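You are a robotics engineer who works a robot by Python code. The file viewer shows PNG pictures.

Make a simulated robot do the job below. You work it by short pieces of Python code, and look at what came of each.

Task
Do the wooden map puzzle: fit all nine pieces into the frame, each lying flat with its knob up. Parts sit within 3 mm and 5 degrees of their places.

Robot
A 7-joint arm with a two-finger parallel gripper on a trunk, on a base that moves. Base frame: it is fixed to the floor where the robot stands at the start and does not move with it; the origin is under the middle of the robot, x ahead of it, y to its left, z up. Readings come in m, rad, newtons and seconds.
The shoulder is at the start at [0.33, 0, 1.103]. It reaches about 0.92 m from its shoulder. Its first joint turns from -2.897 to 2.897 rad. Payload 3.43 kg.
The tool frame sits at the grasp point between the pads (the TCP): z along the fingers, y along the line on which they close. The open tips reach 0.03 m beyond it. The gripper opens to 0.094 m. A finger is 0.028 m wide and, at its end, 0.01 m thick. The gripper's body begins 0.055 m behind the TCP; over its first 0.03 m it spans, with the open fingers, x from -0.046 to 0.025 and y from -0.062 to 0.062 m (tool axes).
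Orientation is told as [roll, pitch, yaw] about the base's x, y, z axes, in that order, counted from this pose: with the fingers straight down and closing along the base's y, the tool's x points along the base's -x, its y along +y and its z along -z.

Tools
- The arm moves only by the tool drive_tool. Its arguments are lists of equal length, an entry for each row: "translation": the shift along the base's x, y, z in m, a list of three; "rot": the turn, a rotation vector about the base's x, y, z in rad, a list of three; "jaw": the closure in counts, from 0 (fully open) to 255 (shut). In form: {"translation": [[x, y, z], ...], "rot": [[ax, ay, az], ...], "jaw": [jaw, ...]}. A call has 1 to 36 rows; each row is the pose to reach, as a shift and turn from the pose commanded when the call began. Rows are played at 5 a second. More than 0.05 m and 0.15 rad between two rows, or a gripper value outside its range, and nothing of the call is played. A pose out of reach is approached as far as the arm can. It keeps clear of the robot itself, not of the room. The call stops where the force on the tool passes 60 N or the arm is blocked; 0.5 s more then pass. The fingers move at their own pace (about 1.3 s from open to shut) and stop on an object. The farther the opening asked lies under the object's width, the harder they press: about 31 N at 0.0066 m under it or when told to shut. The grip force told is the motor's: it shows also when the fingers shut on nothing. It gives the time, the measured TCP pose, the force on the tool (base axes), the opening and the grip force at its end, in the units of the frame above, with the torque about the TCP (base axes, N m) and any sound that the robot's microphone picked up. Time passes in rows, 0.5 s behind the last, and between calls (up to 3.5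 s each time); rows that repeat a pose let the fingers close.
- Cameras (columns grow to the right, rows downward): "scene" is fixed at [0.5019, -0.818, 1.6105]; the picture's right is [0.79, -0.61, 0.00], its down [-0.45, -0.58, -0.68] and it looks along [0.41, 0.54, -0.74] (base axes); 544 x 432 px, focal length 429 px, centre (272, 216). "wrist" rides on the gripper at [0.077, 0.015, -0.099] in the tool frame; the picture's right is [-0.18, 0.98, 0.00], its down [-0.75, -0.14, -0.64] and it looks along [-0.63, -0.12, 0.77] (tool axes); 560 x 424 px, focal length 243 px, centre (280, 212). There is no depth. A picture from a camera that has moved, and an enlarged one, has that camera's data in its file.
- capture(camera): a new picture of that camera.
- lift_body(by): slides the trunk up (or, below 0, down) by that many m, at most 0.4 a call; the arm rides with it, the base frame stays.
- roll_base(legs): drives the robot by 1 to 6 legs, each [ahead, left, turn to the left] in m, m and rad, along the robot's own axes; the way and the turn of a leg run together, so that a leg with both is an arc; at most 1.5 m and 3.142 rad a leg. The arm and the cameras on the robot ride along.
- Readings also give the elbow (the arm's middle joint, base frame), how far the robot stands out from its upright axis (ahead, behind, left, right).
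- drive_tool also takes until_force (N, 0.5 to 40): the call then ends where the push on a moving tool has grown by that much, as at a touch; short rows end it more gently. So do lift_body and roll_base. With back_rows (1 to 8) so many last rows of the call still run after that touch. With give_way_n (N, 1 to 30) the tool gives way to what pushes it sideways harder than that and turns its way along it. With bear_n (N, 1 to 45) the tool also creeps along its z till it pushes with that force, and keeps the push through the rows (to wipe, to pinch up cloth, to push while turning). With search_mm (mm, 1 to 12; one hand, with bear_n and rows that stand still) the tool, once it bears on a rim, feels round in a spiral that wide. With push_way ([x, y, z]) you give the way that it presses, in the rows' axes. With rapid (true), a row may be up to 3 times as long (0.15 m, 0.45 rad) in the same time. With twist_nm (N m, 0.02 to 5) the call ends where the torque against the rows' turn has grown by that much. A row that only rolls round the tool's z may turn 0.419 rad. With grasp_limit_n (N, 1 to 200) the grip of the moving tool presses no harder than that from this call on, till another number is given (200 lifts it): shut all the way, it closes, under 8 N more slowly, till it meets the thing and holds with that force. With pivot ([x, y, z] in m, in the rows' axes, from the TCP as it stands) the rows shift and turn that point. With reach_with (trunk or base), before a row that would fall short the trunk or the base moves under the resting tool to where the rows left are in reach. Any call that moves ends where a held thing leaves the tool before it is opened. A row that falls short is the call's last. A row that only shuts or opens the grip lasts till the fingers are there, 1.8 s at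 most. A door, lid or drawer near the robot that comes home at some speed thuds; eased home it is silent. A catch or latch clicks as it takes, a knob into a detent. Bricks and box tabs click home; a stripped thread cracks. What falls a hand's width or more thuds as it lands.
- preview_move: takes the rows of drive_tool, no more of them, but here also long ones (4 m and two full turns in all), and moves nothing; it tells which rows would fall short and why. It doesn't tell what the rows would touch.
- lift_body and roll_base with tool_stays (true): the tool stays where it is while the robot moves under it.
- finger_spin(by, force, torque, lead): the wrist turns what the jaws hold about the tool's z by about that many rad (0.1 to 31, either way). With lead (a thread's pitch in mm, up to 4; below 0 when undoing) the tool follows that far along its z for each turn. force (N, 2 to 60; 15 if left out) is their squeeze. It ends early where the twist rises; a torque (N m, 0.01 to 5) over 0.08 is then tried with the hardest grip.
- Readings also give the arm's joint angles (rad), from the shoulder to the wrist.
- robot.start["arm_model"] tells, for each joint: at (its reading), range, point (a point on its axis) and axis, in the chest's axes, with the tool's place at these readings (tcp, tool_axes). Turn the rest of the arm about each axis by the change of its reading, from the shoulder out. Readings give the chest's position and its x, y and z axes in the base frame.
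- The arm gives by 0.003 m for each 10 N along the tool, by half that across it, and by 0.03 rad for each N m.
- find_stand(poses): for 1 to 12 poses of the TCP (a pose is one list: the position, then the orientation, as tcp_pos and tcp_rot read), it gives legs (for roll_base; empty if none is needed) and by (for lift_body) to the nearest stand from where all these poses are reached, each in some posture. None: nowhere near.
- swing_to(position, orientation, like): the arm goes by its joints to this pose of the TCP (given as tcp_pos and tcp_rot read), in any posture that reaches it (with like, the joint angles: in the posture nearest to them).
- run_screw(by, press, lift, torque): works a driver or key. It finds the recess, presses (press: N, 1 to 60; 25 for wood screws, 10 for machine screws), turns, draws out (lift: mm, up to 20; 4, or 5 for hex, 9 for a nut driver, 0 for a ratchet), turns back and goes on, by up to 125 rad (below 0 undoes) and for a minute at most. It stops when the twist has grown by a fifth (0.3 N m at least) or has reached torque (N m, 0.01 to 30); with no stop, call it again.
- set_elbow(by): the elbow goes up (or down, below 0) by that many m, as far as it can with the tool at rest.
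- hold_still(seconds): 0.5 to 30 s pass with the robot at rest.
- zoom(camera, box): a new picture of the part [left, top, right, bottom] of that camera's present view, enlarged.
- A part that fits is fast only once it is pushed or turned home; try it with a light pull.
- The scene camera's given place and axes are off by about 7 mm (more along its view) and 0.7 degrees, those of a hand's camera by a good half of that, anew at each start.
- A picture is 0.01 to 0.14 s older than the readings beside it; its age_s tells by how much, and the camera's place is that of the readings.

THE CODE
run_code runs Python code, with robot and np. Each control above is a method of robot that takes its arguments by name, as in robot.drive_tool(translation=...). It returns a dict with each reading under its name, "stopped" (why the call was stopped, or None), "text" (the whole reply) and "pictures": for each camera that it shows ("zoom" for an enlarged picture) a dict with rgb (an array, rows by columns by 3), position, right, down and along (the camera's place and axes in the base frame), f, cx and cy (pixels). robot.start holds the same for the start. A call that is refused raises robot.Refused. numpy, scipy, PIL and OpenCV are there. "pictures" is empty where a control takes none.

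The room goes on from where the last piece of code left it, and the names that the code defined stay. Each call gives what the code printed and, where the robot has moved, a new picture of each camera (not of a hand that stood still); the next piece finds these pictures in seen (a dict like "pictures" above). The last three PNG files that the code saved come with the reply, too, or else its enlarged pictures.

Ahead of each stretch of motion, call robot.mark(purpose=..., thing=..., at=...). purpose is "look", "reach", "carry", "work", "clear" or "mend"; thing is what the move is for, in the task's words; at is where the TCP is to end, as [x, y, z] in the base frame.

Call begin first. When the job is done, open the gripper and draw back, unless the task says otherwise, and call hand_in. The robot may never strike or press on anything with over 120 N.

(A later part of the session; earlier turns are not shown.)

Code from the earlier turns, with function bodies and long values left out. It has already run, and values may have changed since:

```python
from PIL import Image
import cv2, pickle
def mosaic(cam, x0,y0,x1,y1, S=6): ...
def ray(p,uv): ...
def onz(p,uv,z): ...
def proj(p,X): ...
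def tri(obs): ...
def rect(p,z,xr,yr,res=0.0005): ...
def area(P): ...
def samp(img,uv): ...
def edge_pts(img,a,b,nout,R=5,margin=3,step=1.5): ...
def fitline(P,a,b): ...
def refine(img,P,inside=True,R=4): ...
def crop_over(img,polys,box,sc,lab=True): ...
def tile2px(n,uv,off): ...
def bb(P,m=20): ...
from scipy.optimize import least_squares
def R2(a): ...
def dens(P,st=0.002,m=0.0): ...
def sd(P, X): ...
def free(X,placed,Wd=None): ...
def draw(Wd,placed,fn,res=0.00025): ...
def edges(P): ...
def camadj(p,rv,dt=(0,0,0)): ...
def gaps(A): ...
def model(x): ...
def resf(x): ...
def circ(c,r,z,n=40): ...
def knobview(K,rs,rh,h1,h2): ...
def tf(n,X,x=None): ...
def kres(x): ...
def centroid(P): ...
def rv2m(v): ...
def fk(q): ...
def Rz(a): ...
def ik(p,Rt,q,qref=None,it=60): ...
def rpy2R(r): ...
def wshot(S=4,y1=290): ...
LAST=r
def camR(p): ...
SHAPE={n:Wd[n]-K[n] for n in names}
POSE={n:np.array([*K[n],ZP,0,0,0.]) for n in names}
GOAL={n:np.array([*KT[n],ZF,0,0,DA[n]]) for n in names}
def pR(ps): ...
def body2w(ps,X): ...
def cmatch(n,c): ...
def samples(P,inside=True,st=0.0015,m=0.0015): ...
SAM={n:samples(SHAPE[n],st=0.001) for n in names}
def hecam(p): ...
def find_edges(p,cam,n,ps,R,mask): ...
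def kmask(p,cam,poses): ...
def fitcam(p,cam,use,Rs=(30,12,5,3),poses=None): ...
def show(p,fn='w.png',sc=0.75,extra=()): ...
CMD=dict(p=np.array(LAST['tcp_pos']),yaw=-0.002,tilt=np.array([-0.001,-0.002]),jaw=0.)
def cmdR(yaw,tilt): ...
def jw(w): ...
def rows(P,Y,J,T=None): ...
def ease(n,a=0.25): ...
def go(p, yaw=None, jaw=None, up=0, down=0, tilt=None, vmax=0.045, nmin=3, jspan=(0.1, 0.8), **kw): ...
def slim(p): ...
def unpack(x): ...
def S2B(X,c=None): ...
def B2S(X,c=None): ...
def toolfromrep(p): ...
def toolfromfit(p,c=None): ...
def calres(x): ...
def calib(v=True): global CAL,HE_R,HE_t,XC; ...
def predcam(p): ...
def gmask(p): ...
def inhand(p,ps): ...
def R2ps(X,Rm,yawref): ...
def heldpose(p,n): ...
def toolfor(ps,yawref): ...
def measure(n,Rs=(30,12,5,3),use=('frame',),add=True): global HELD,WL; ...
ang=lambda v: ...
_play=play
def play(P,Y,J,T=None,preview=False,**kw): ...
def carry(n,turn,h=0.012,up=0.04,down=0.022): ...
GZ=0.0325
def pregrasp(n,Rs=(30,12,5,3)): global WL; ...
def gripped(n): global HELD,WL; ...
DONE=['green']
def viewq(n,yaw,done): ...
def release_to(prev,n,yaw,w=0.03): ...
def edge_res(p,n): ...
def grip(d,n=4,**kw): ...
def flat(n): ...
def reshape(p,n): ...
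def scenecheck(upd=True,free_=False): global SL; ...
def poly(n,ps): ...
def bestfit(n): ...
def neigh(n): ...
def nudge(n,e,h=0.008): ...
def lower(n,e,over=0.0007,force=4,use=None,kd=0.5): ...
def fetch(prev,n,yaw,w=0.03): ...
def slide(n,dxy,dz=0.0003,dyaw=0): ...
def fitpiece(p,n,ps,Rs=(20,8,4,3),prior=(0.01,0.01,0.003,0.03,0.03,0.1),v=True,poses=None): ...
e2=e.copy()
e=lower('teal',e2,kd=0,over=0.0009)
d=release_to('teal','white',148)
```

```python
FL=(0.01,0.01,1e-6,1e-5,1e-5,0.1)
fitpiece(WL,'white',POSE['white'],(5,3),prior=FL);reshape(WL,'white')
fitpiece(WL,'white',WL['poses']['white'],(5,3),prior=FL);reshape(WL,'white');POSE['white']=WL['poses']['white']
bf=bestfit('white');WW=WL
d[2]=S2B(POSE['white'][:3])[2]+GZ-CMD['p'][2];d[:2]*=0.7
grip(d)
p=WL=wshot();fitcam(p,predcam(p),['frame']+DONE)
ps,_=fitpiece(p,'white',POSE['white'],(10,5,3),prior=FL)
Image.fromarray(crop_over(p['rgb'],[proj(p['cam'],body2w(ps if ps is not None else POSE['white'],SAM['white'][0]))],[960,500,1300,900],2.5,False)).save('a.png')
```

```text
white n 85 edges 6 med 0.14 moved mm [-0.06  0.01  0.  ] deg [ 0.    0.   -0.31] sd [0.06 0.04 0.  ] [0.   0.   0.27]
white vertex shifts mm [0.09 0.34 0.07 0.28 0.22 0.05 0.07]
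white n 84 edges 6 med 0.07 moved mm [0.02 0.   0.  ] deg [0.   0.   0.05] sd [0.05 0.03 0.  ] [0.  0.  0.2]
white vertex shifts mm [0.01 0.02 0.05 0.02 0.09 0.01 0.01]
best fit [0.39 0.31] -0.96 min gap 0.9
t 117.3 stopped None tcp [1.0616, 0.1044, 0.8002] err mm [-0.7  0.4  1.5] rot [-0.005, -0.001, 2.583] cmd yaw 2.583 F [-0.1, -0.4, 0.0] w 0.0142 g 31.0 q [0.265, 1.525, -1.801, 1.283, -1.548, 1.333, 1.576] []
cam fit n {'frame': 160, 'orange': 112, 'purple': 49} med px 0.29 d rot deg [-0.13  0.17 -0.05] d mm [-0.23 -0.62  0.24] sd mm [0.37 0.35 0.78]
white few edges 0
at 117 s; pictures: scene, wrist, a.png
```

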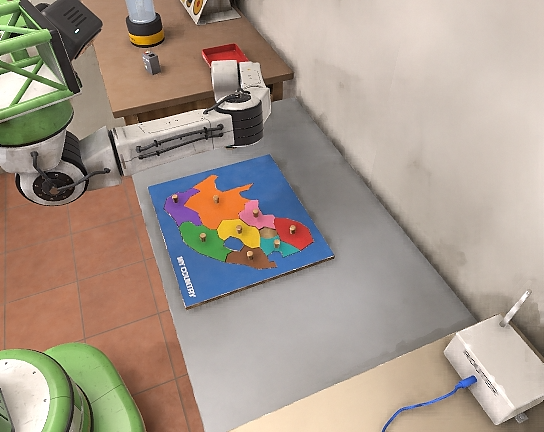

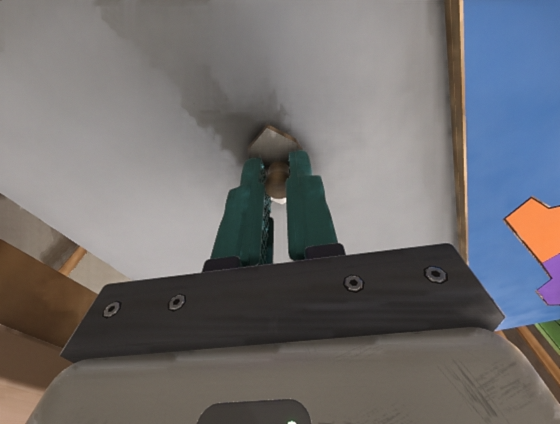

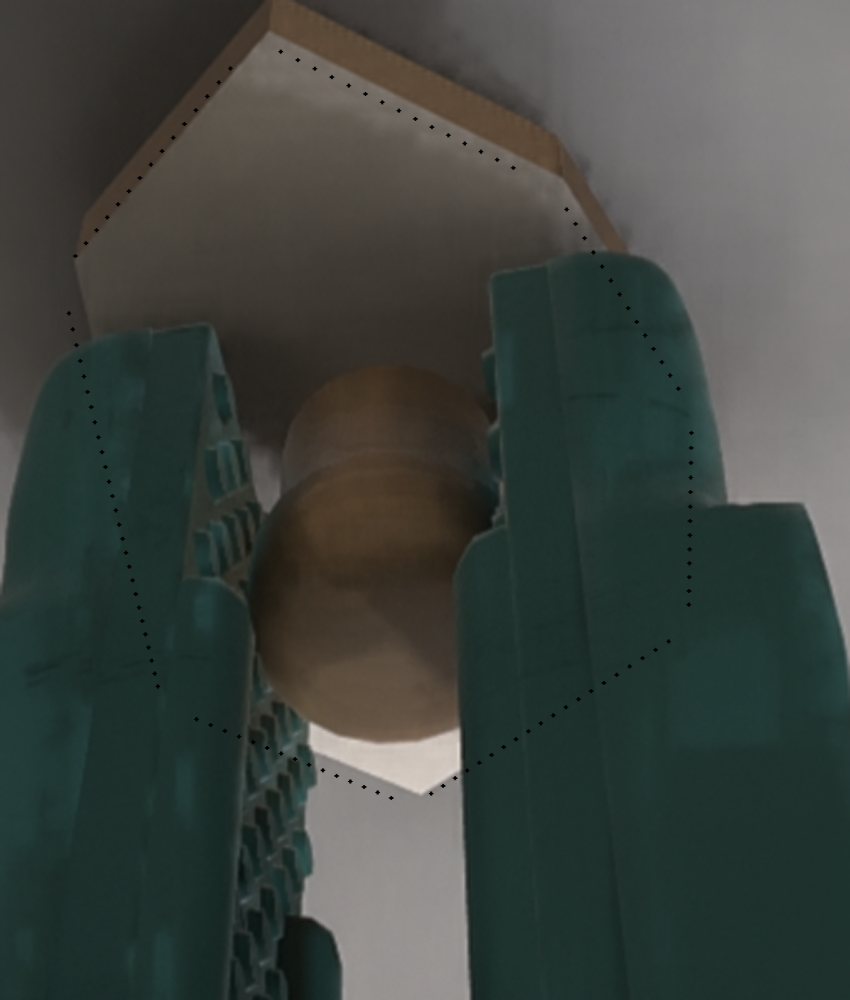

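```python
uvw=(np.array([(271,30),(562,179),(75,258),(421,795)])+0.5)/2.5+[960,500]
V3=np.c_[SHAPE['white'],np.zeros(7)];pv=proj(p['cam'],body2w(POSE['white'],V3));idx=[int(np.linalg.norm(pv-u,axis=1).argmin()) for u in uvw]
mk=lambda x:POSE['white']+[x[0],x[1],x[2],0,0,x[3]]
r=least_squares(lambda x:np.r_[(proj(p['cam'],body2w(mk(x),V3[idx]))-uvw).ravel(),x[2]/0.0005],np.zeros(4),x_scale=0.001)
print(idx,r.x*1000,r.fun);POSE['white']=mk(r.x);HELD=inhand(p,POSE['white']);print(HELD[0])
GOAL0=GOAL['white'].copy();GOAL['white']=GOAL0+bf*[1,1,1,1,1,0.7]
def measure_w():
    global WL
    p=WL=wshot();p['cam']=predcam(p);POSE['white']=heldpose(p,'white')
    fitcam(p,p['cam'],['frame']+DONE,(20,8,4,3));ps=POSE['white']=heldpose(p,'white');e=ps-GOAL['white'];a,Ra=toolfromfit(p)
    print('OFF',(e[:3]*1000).round(2),np.degrees(e[3:]).round(2),'tool-cmd',((a-CMD['p'])*1000).round(1))
    Image.fromarray(crop_over(p['rgb'],[proj(p['cam'],body2w(ps,SAM['white'][0][::2]))],[860,450,1400,950],2,False)).save('a.png');return e
assert np.abs(r.fun).max()<2.5
if carry('white',-22,h=0.0105,up=0.048,down=0.033): e=measure_w()
```

```text
[3, 4, 2, 0] [-0.2523 -0.6807 -0.7453 -5.2747] [-0.2859 -1.0931  1.5672 -0.5661 -0.6813  1.8118 -0.7261  0.2343 -1.4906]
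[0.001  0.0001 0.0334]
to [ 0.9277 -0.2602  0.8167] 125.96384442986539 [ 0.0028 -0.0004]
19 rows every row is in reach
t 121.4 stopped None tcp [0.9263, -0.2593, 0.8175] err mm [-1.4  0.9  0.8] rot [0.004, 0.001, 2.203] cmd yaw 2.198 F [-0.4, -0.7, -0.1] w 0.0142 g 31.3 q [1.278, 1.649, -1.866, 1.918, -1.597, 1.271, 1.573] []
cam fit n {'frame': 481, 'green': 81, 'orange': 16, 'yellow': 59, 'pink': 152, 'red': 161, 'brown': 75, 'teal': 183} med px 0.48 d rot deg [0.07 0.03 0.  ] d mm [ 0.06 -0.19 -0.2 ] sd mm [0.05 0.05 0.03]
OFF [-0.47  0.31 11.27] [-0.19  0.26  0.14] tool-cmd [-0.3  0.4  0.8]
at 121 s; pictures: scene, wrist, a.png
```

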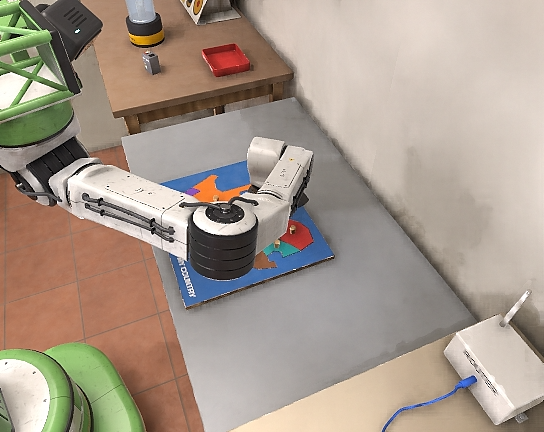

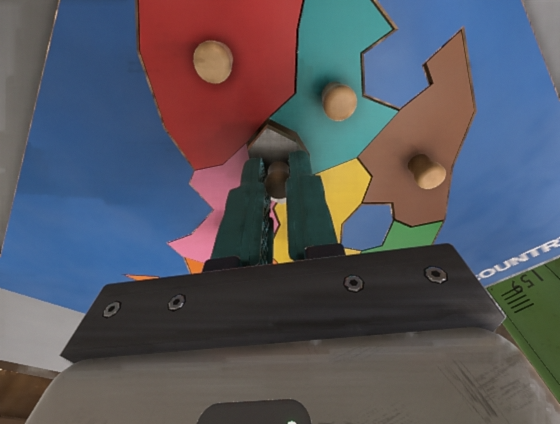

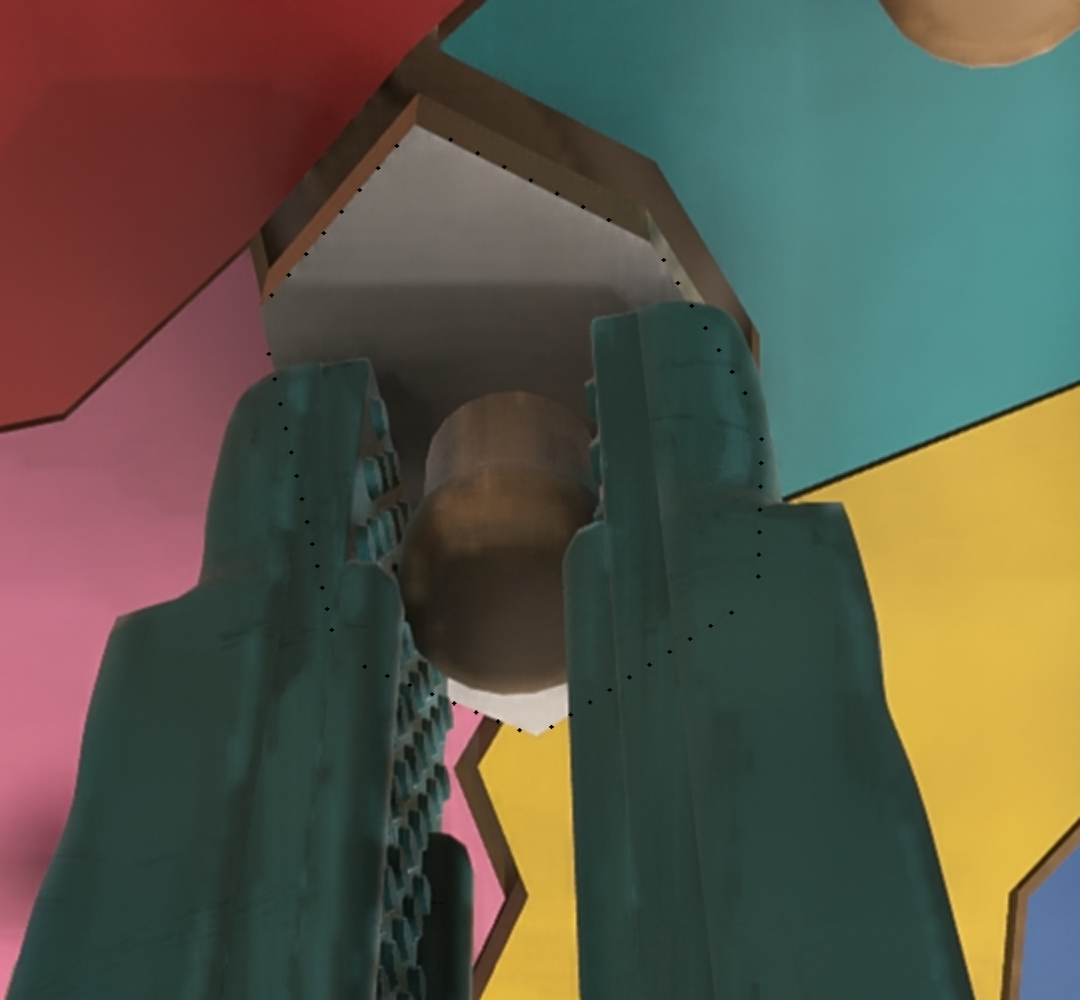

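```python
a1,_,_=toolfor(GOAL['white'],CMD['yaw']);d=np.array([0.0003,-0.00015,a1[2]-0.0009-CMD['p'][2]])
zs=np.array([0.1,0.22,0.38,0.58,0.78,0.92,1]);us=np.array([0.8,1,1,1,1,1,1])
r=_play([CMD['p']+d*[u,u,z] for u,z in zip(us,zs)],[CMD['yaw']]*7,[255]*7,until_force=4)
e=measure_w()
if r['stopped']: CMD['p'][2]=toolfromfit(WL)[0][2]-0.0003*max(r['contact_force'][2],0)
```

```text
t 123.2 stopped None tcp [0.927, -0.2596, 0.8065] err mm [-1.   0.8  1.4] rot [0.002, 0.001, 2.203] cmd yaw 2.198 F [0.5, 0.8, 1.5] w 0.0142 g 30.8 q [1.271, 1.632, -1.883, 1.906, -1.616, 1.258, 1.571] []
cam fit n {'frame': 386, 'green': 53, 'yellow': 79, 'pink': 151, 'red': 167, 'brown': 71, 'teal': 179} med px 0.44 d rot deg [ 0.02  0.12 -0.02] d mm [-0.06  0.32 -0.75] sd mm [0.04 0.05 0.03]
OFF [ 0.65 -0.26  0.41] [-0.15  0.28  0.15] tool-cmd [ 0.5 -0.   1.3]
at 123 s; pictures: scene, wrist, a.png
```

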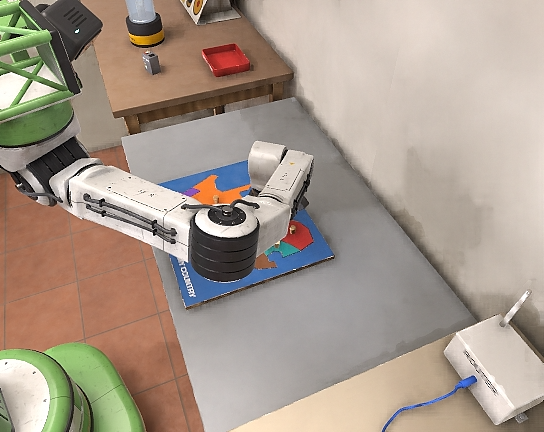

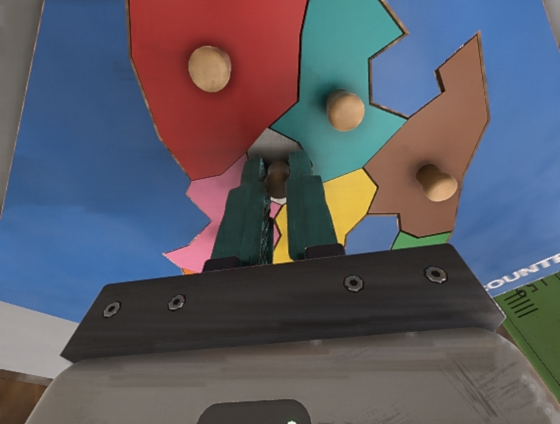

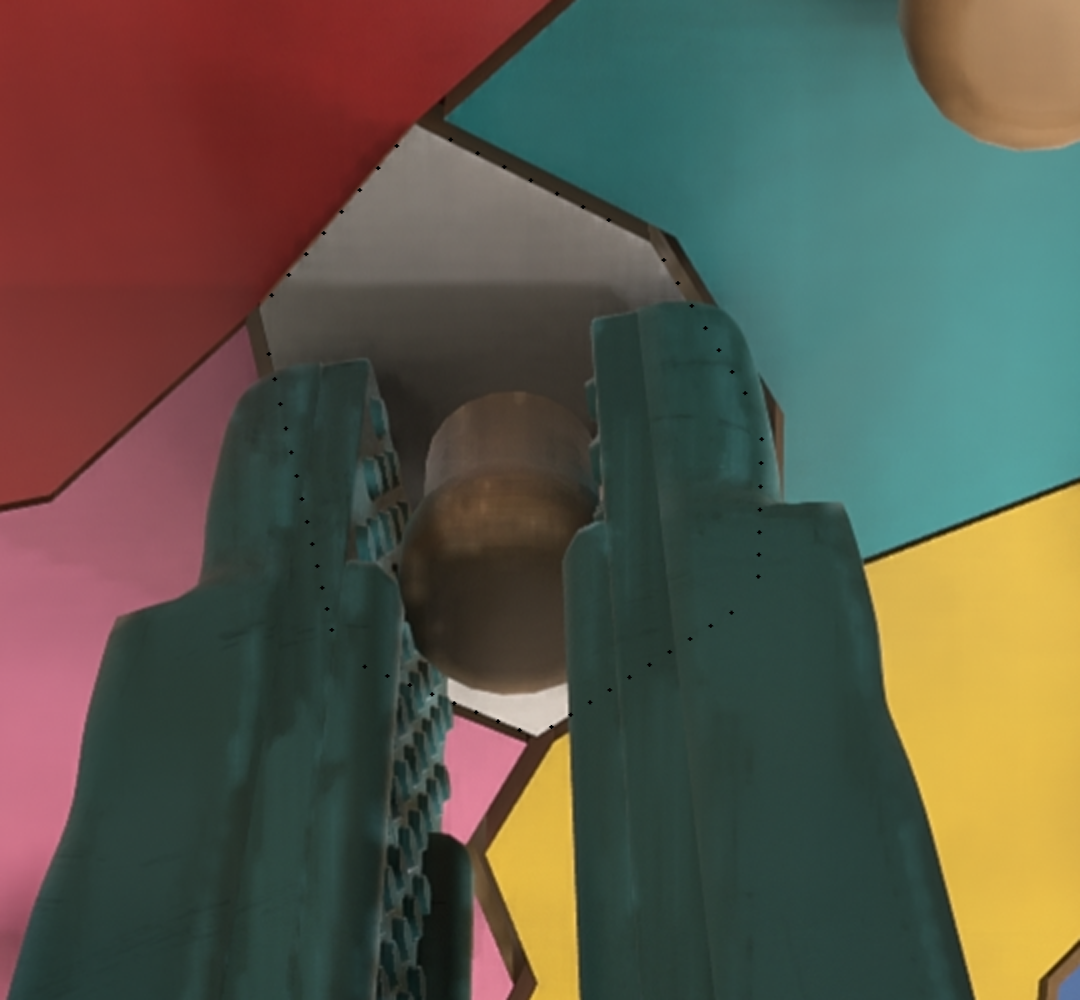

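```python
GOAL['white']=GOAL0;flat('white')
end=[0.88,0.09,0.96]
robot.mark(purpose='clear',thing='white puzzle piece',at=end)
r=play([CMD['p']],[CMD['yaw']],[jw(0.03)]);assert r['width']>0.026
kw=dict(yaw=np.radians(145),jaw=0,tilt=[0,0],up=0.06,jspan=(0.2,0.9))
assert 'every row is in reach' in go(end,preview=True,**kw)
go(end,**kw)
scenecheck();print('--- free height and tilt');scenecheck(upd=False,free_=True)
Image.fromarray(cv2.resize(SL['rgb'],None,fx=1.4,fy=1.4,interpolation=cv2.INTER_CUBIC)).save('final.png')
```

```text
t 124.0 stopped None tcp [0.9266, -0.2591, 0.8061] err mm [-1.4  1.3  1. ] rot [-0.007, -0.002, 2.202] cmd yaw 2.198 F [0.6, 0.5, -0.1] w 0.0295 g 0.0 q [1.278, 1.628, -1.881, 1.911, -1.618, 1.251, 1.569] ['mean force: [-0.31, 0.03, 0.06]']
14 rows every row is in reach
t 127.3 stopped None tcp [0.8788, 0.0903, 0.9618] err mm [-1.2  0.3  1.8] rot [0.004, 0.005, 2.528] cmd yaw 2.531 F [0.1, 1.4, 0.0] w 0.0939 g 0.1 q [0.429, 1.866, -1.625, 1.972, -1.319, 1.415, 2.128] []
cam fit n {'frame': 1425} med px 0.11 d rot deg [ 0.   -0.02  0.01] d mm [-0.14 -0.03 -0.2 ] sd mm [0.33 0.2  0.3 ]
frame shift px 0.11
green 380 was [0.12 0.06] -0.13 scene [0.12 0.06 0.  ] [ 0.    0.   -0.13]
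orange 611 was [ 0.01 -0.18] 0.02 scene [ 0.01 -0.18  0.  ] [0.   0.   0.03]
purple 410 was [ 0.28 -0.03] 0.07 scene [ 0.28 -0.03  0.  ] [0.   0.   0.08]
yellow 237 was [ 0.27 -0.4 ] 0.09 scene [ 0.28 -0.41  0.  ] [0.   0.   0.09]
pink 272 was [1.21 0.41] -0.03 scene [1.2  0.41 0.  ] [ 0.    0.   -0.03]
red 284 was [0.1  0.37] -0.37 scene [0.21 0.35 0.  ] [ 0.    0.   -0.36]
brown 199 was [ 0.37 -0.95] 0.32 scene [ 0.37 -0.95  0.  ] [0.   0.   0.32]
teal 252 was [-0.09  0.06] -0.01 scene [-0.07  0.12  0.  ] [ 0.    0.   -0.05]
white 101 was [1.04 0.05] -0.52 scene [0.74 0.47 0.  ] [ 0.    0.   -0.41]
--- free height and tilt
cam fit n {'frame': 1425} med px 0.11 d rot deg [ 0.   -0.01  0.01] d mm [-0.13 -0.04 -0.2 ] sd mm [0.33 0.2  0.3 ]
frame shift px 0.09
green 380 was [0.12 0.06] -0.13 scene [-0.49 -1.35  1.87] [-0.09 -0.03 -0.19]
orange 605 was [ 0.01 -0.18] 0.03 scene [-0.61 -1.51  1.45] [-0.   -0.03  0.04]
purple 409 was [ 0.28 -0.03] 0.08 scene [-0.05 -0.99  1.02] [-0.02  0.01  0.05]
yellow 237 was [ 0.28 -0.41] 0.09 scene [ 0.01 -0.84  0.58] [ 0.1  -0.04  0.14]
pink 271 was [1.2  0.41] -0.03 scene [ 1.29  0.51 -0.13] [-0.   -0.18 -0.06]
red 284 was [0.21 0.35] -0.36 scene [-1.15 -1.12  2.43] [-0.03  0.09 -0.42]
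brown 207 was [ 0.37 -0.95] 0.32 scene [ 0.48 -0.81 -0.23] [0.2  0.05 0.47]
teal 251 was [-0.07  0.12] -0.05 scene [-0.96 -1.01  1.84] [ 0.12 -0.14 -0.11]
white 101 was [0.74 0.47] -0.41 scene [ 2.11  2.33 -2.82] [-0.47  0.21 -0.53]
at 127 s; pictures: scene, wrist, final.png
```

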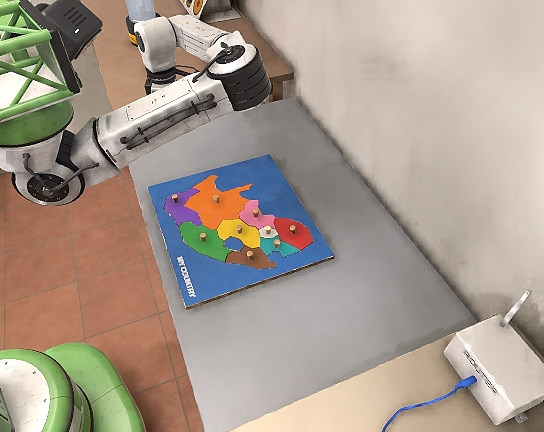

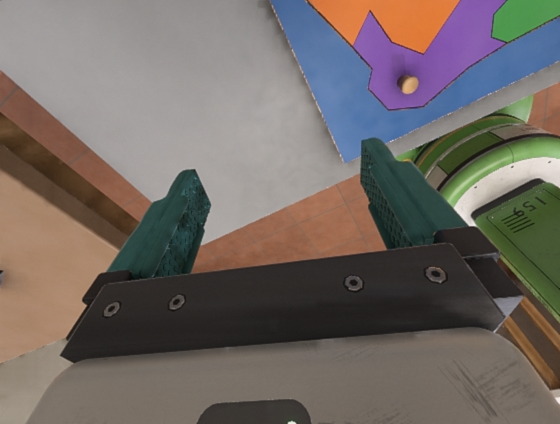

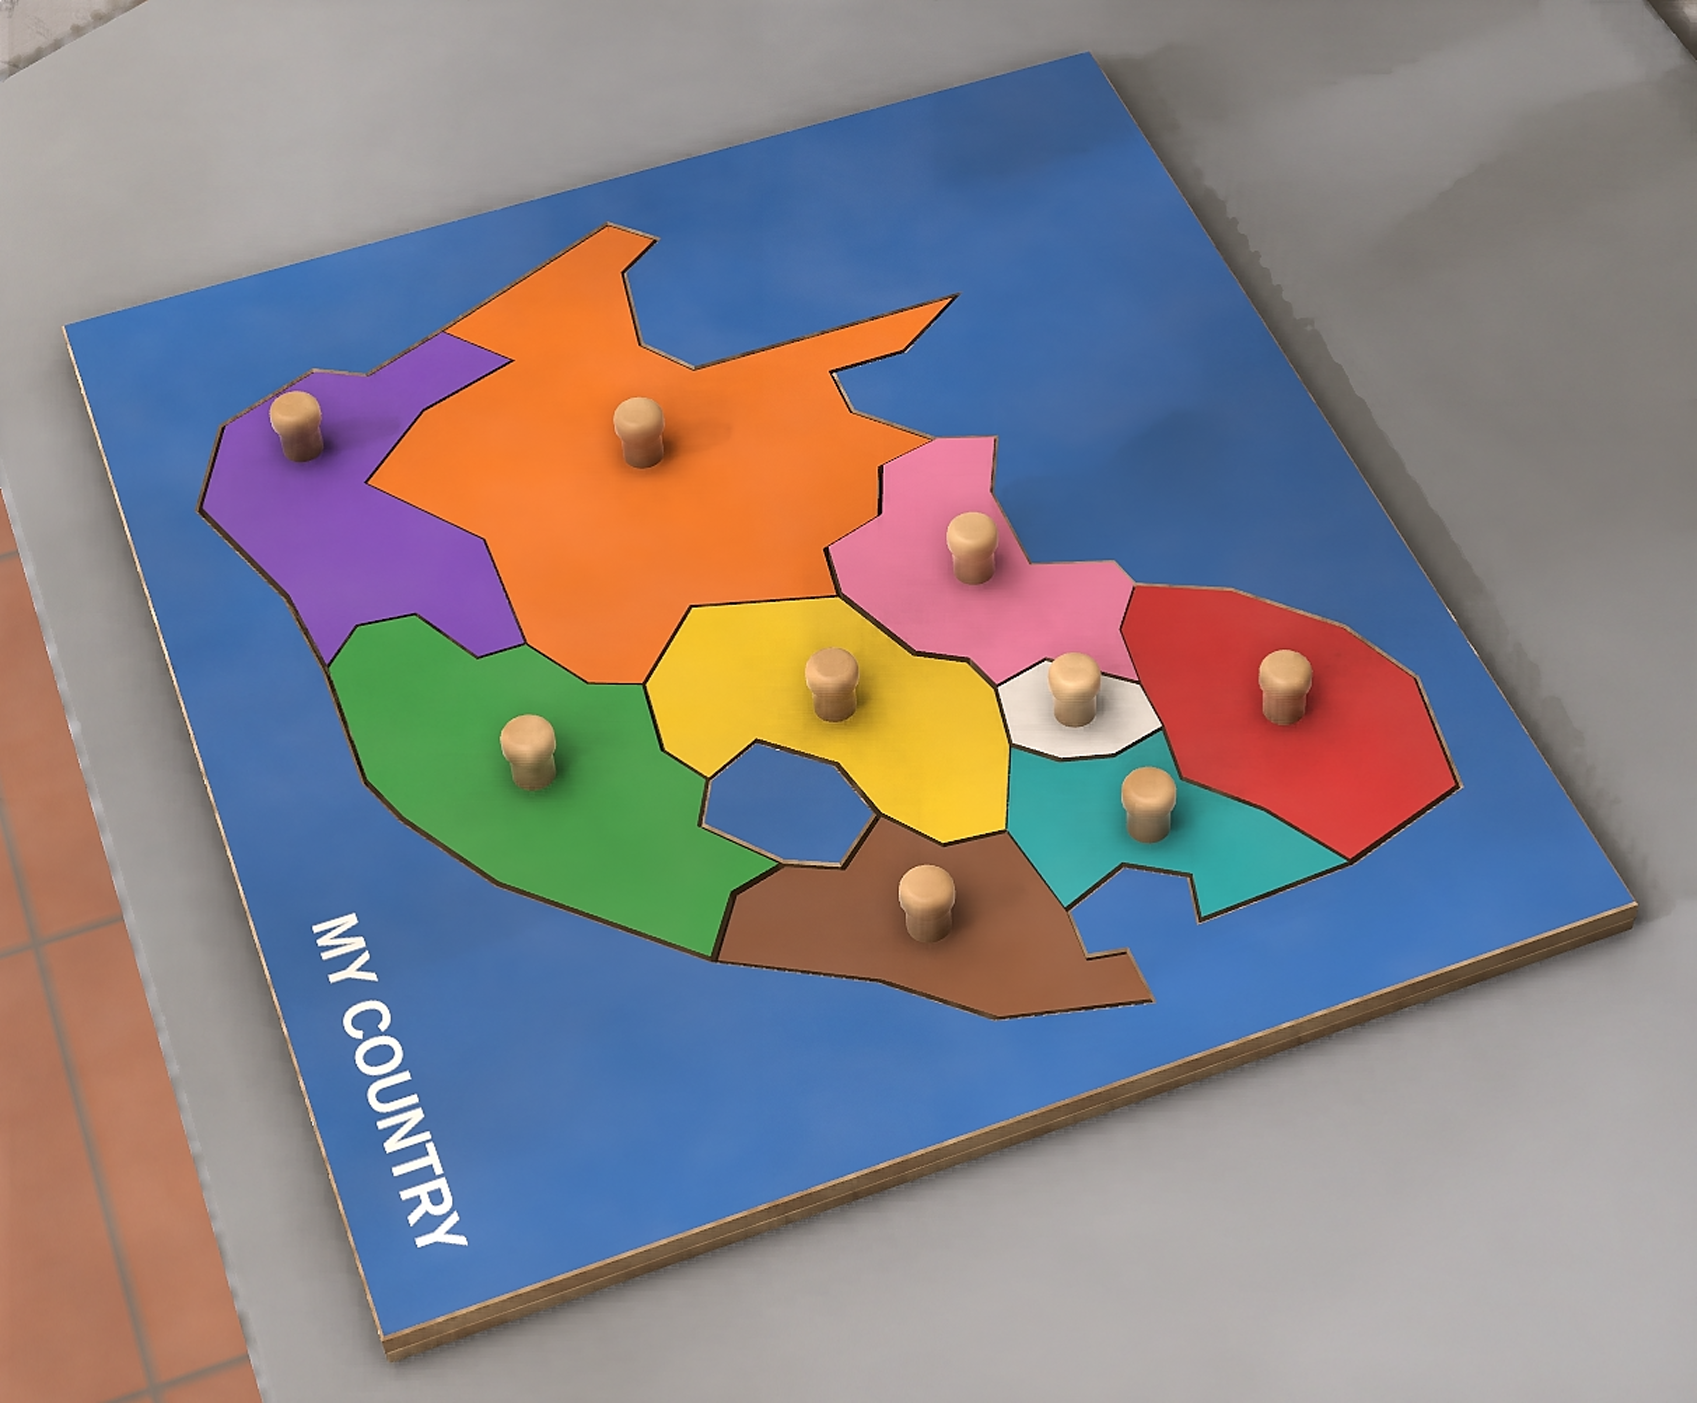

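Request:
hand_in()

```text
Handed in.
```

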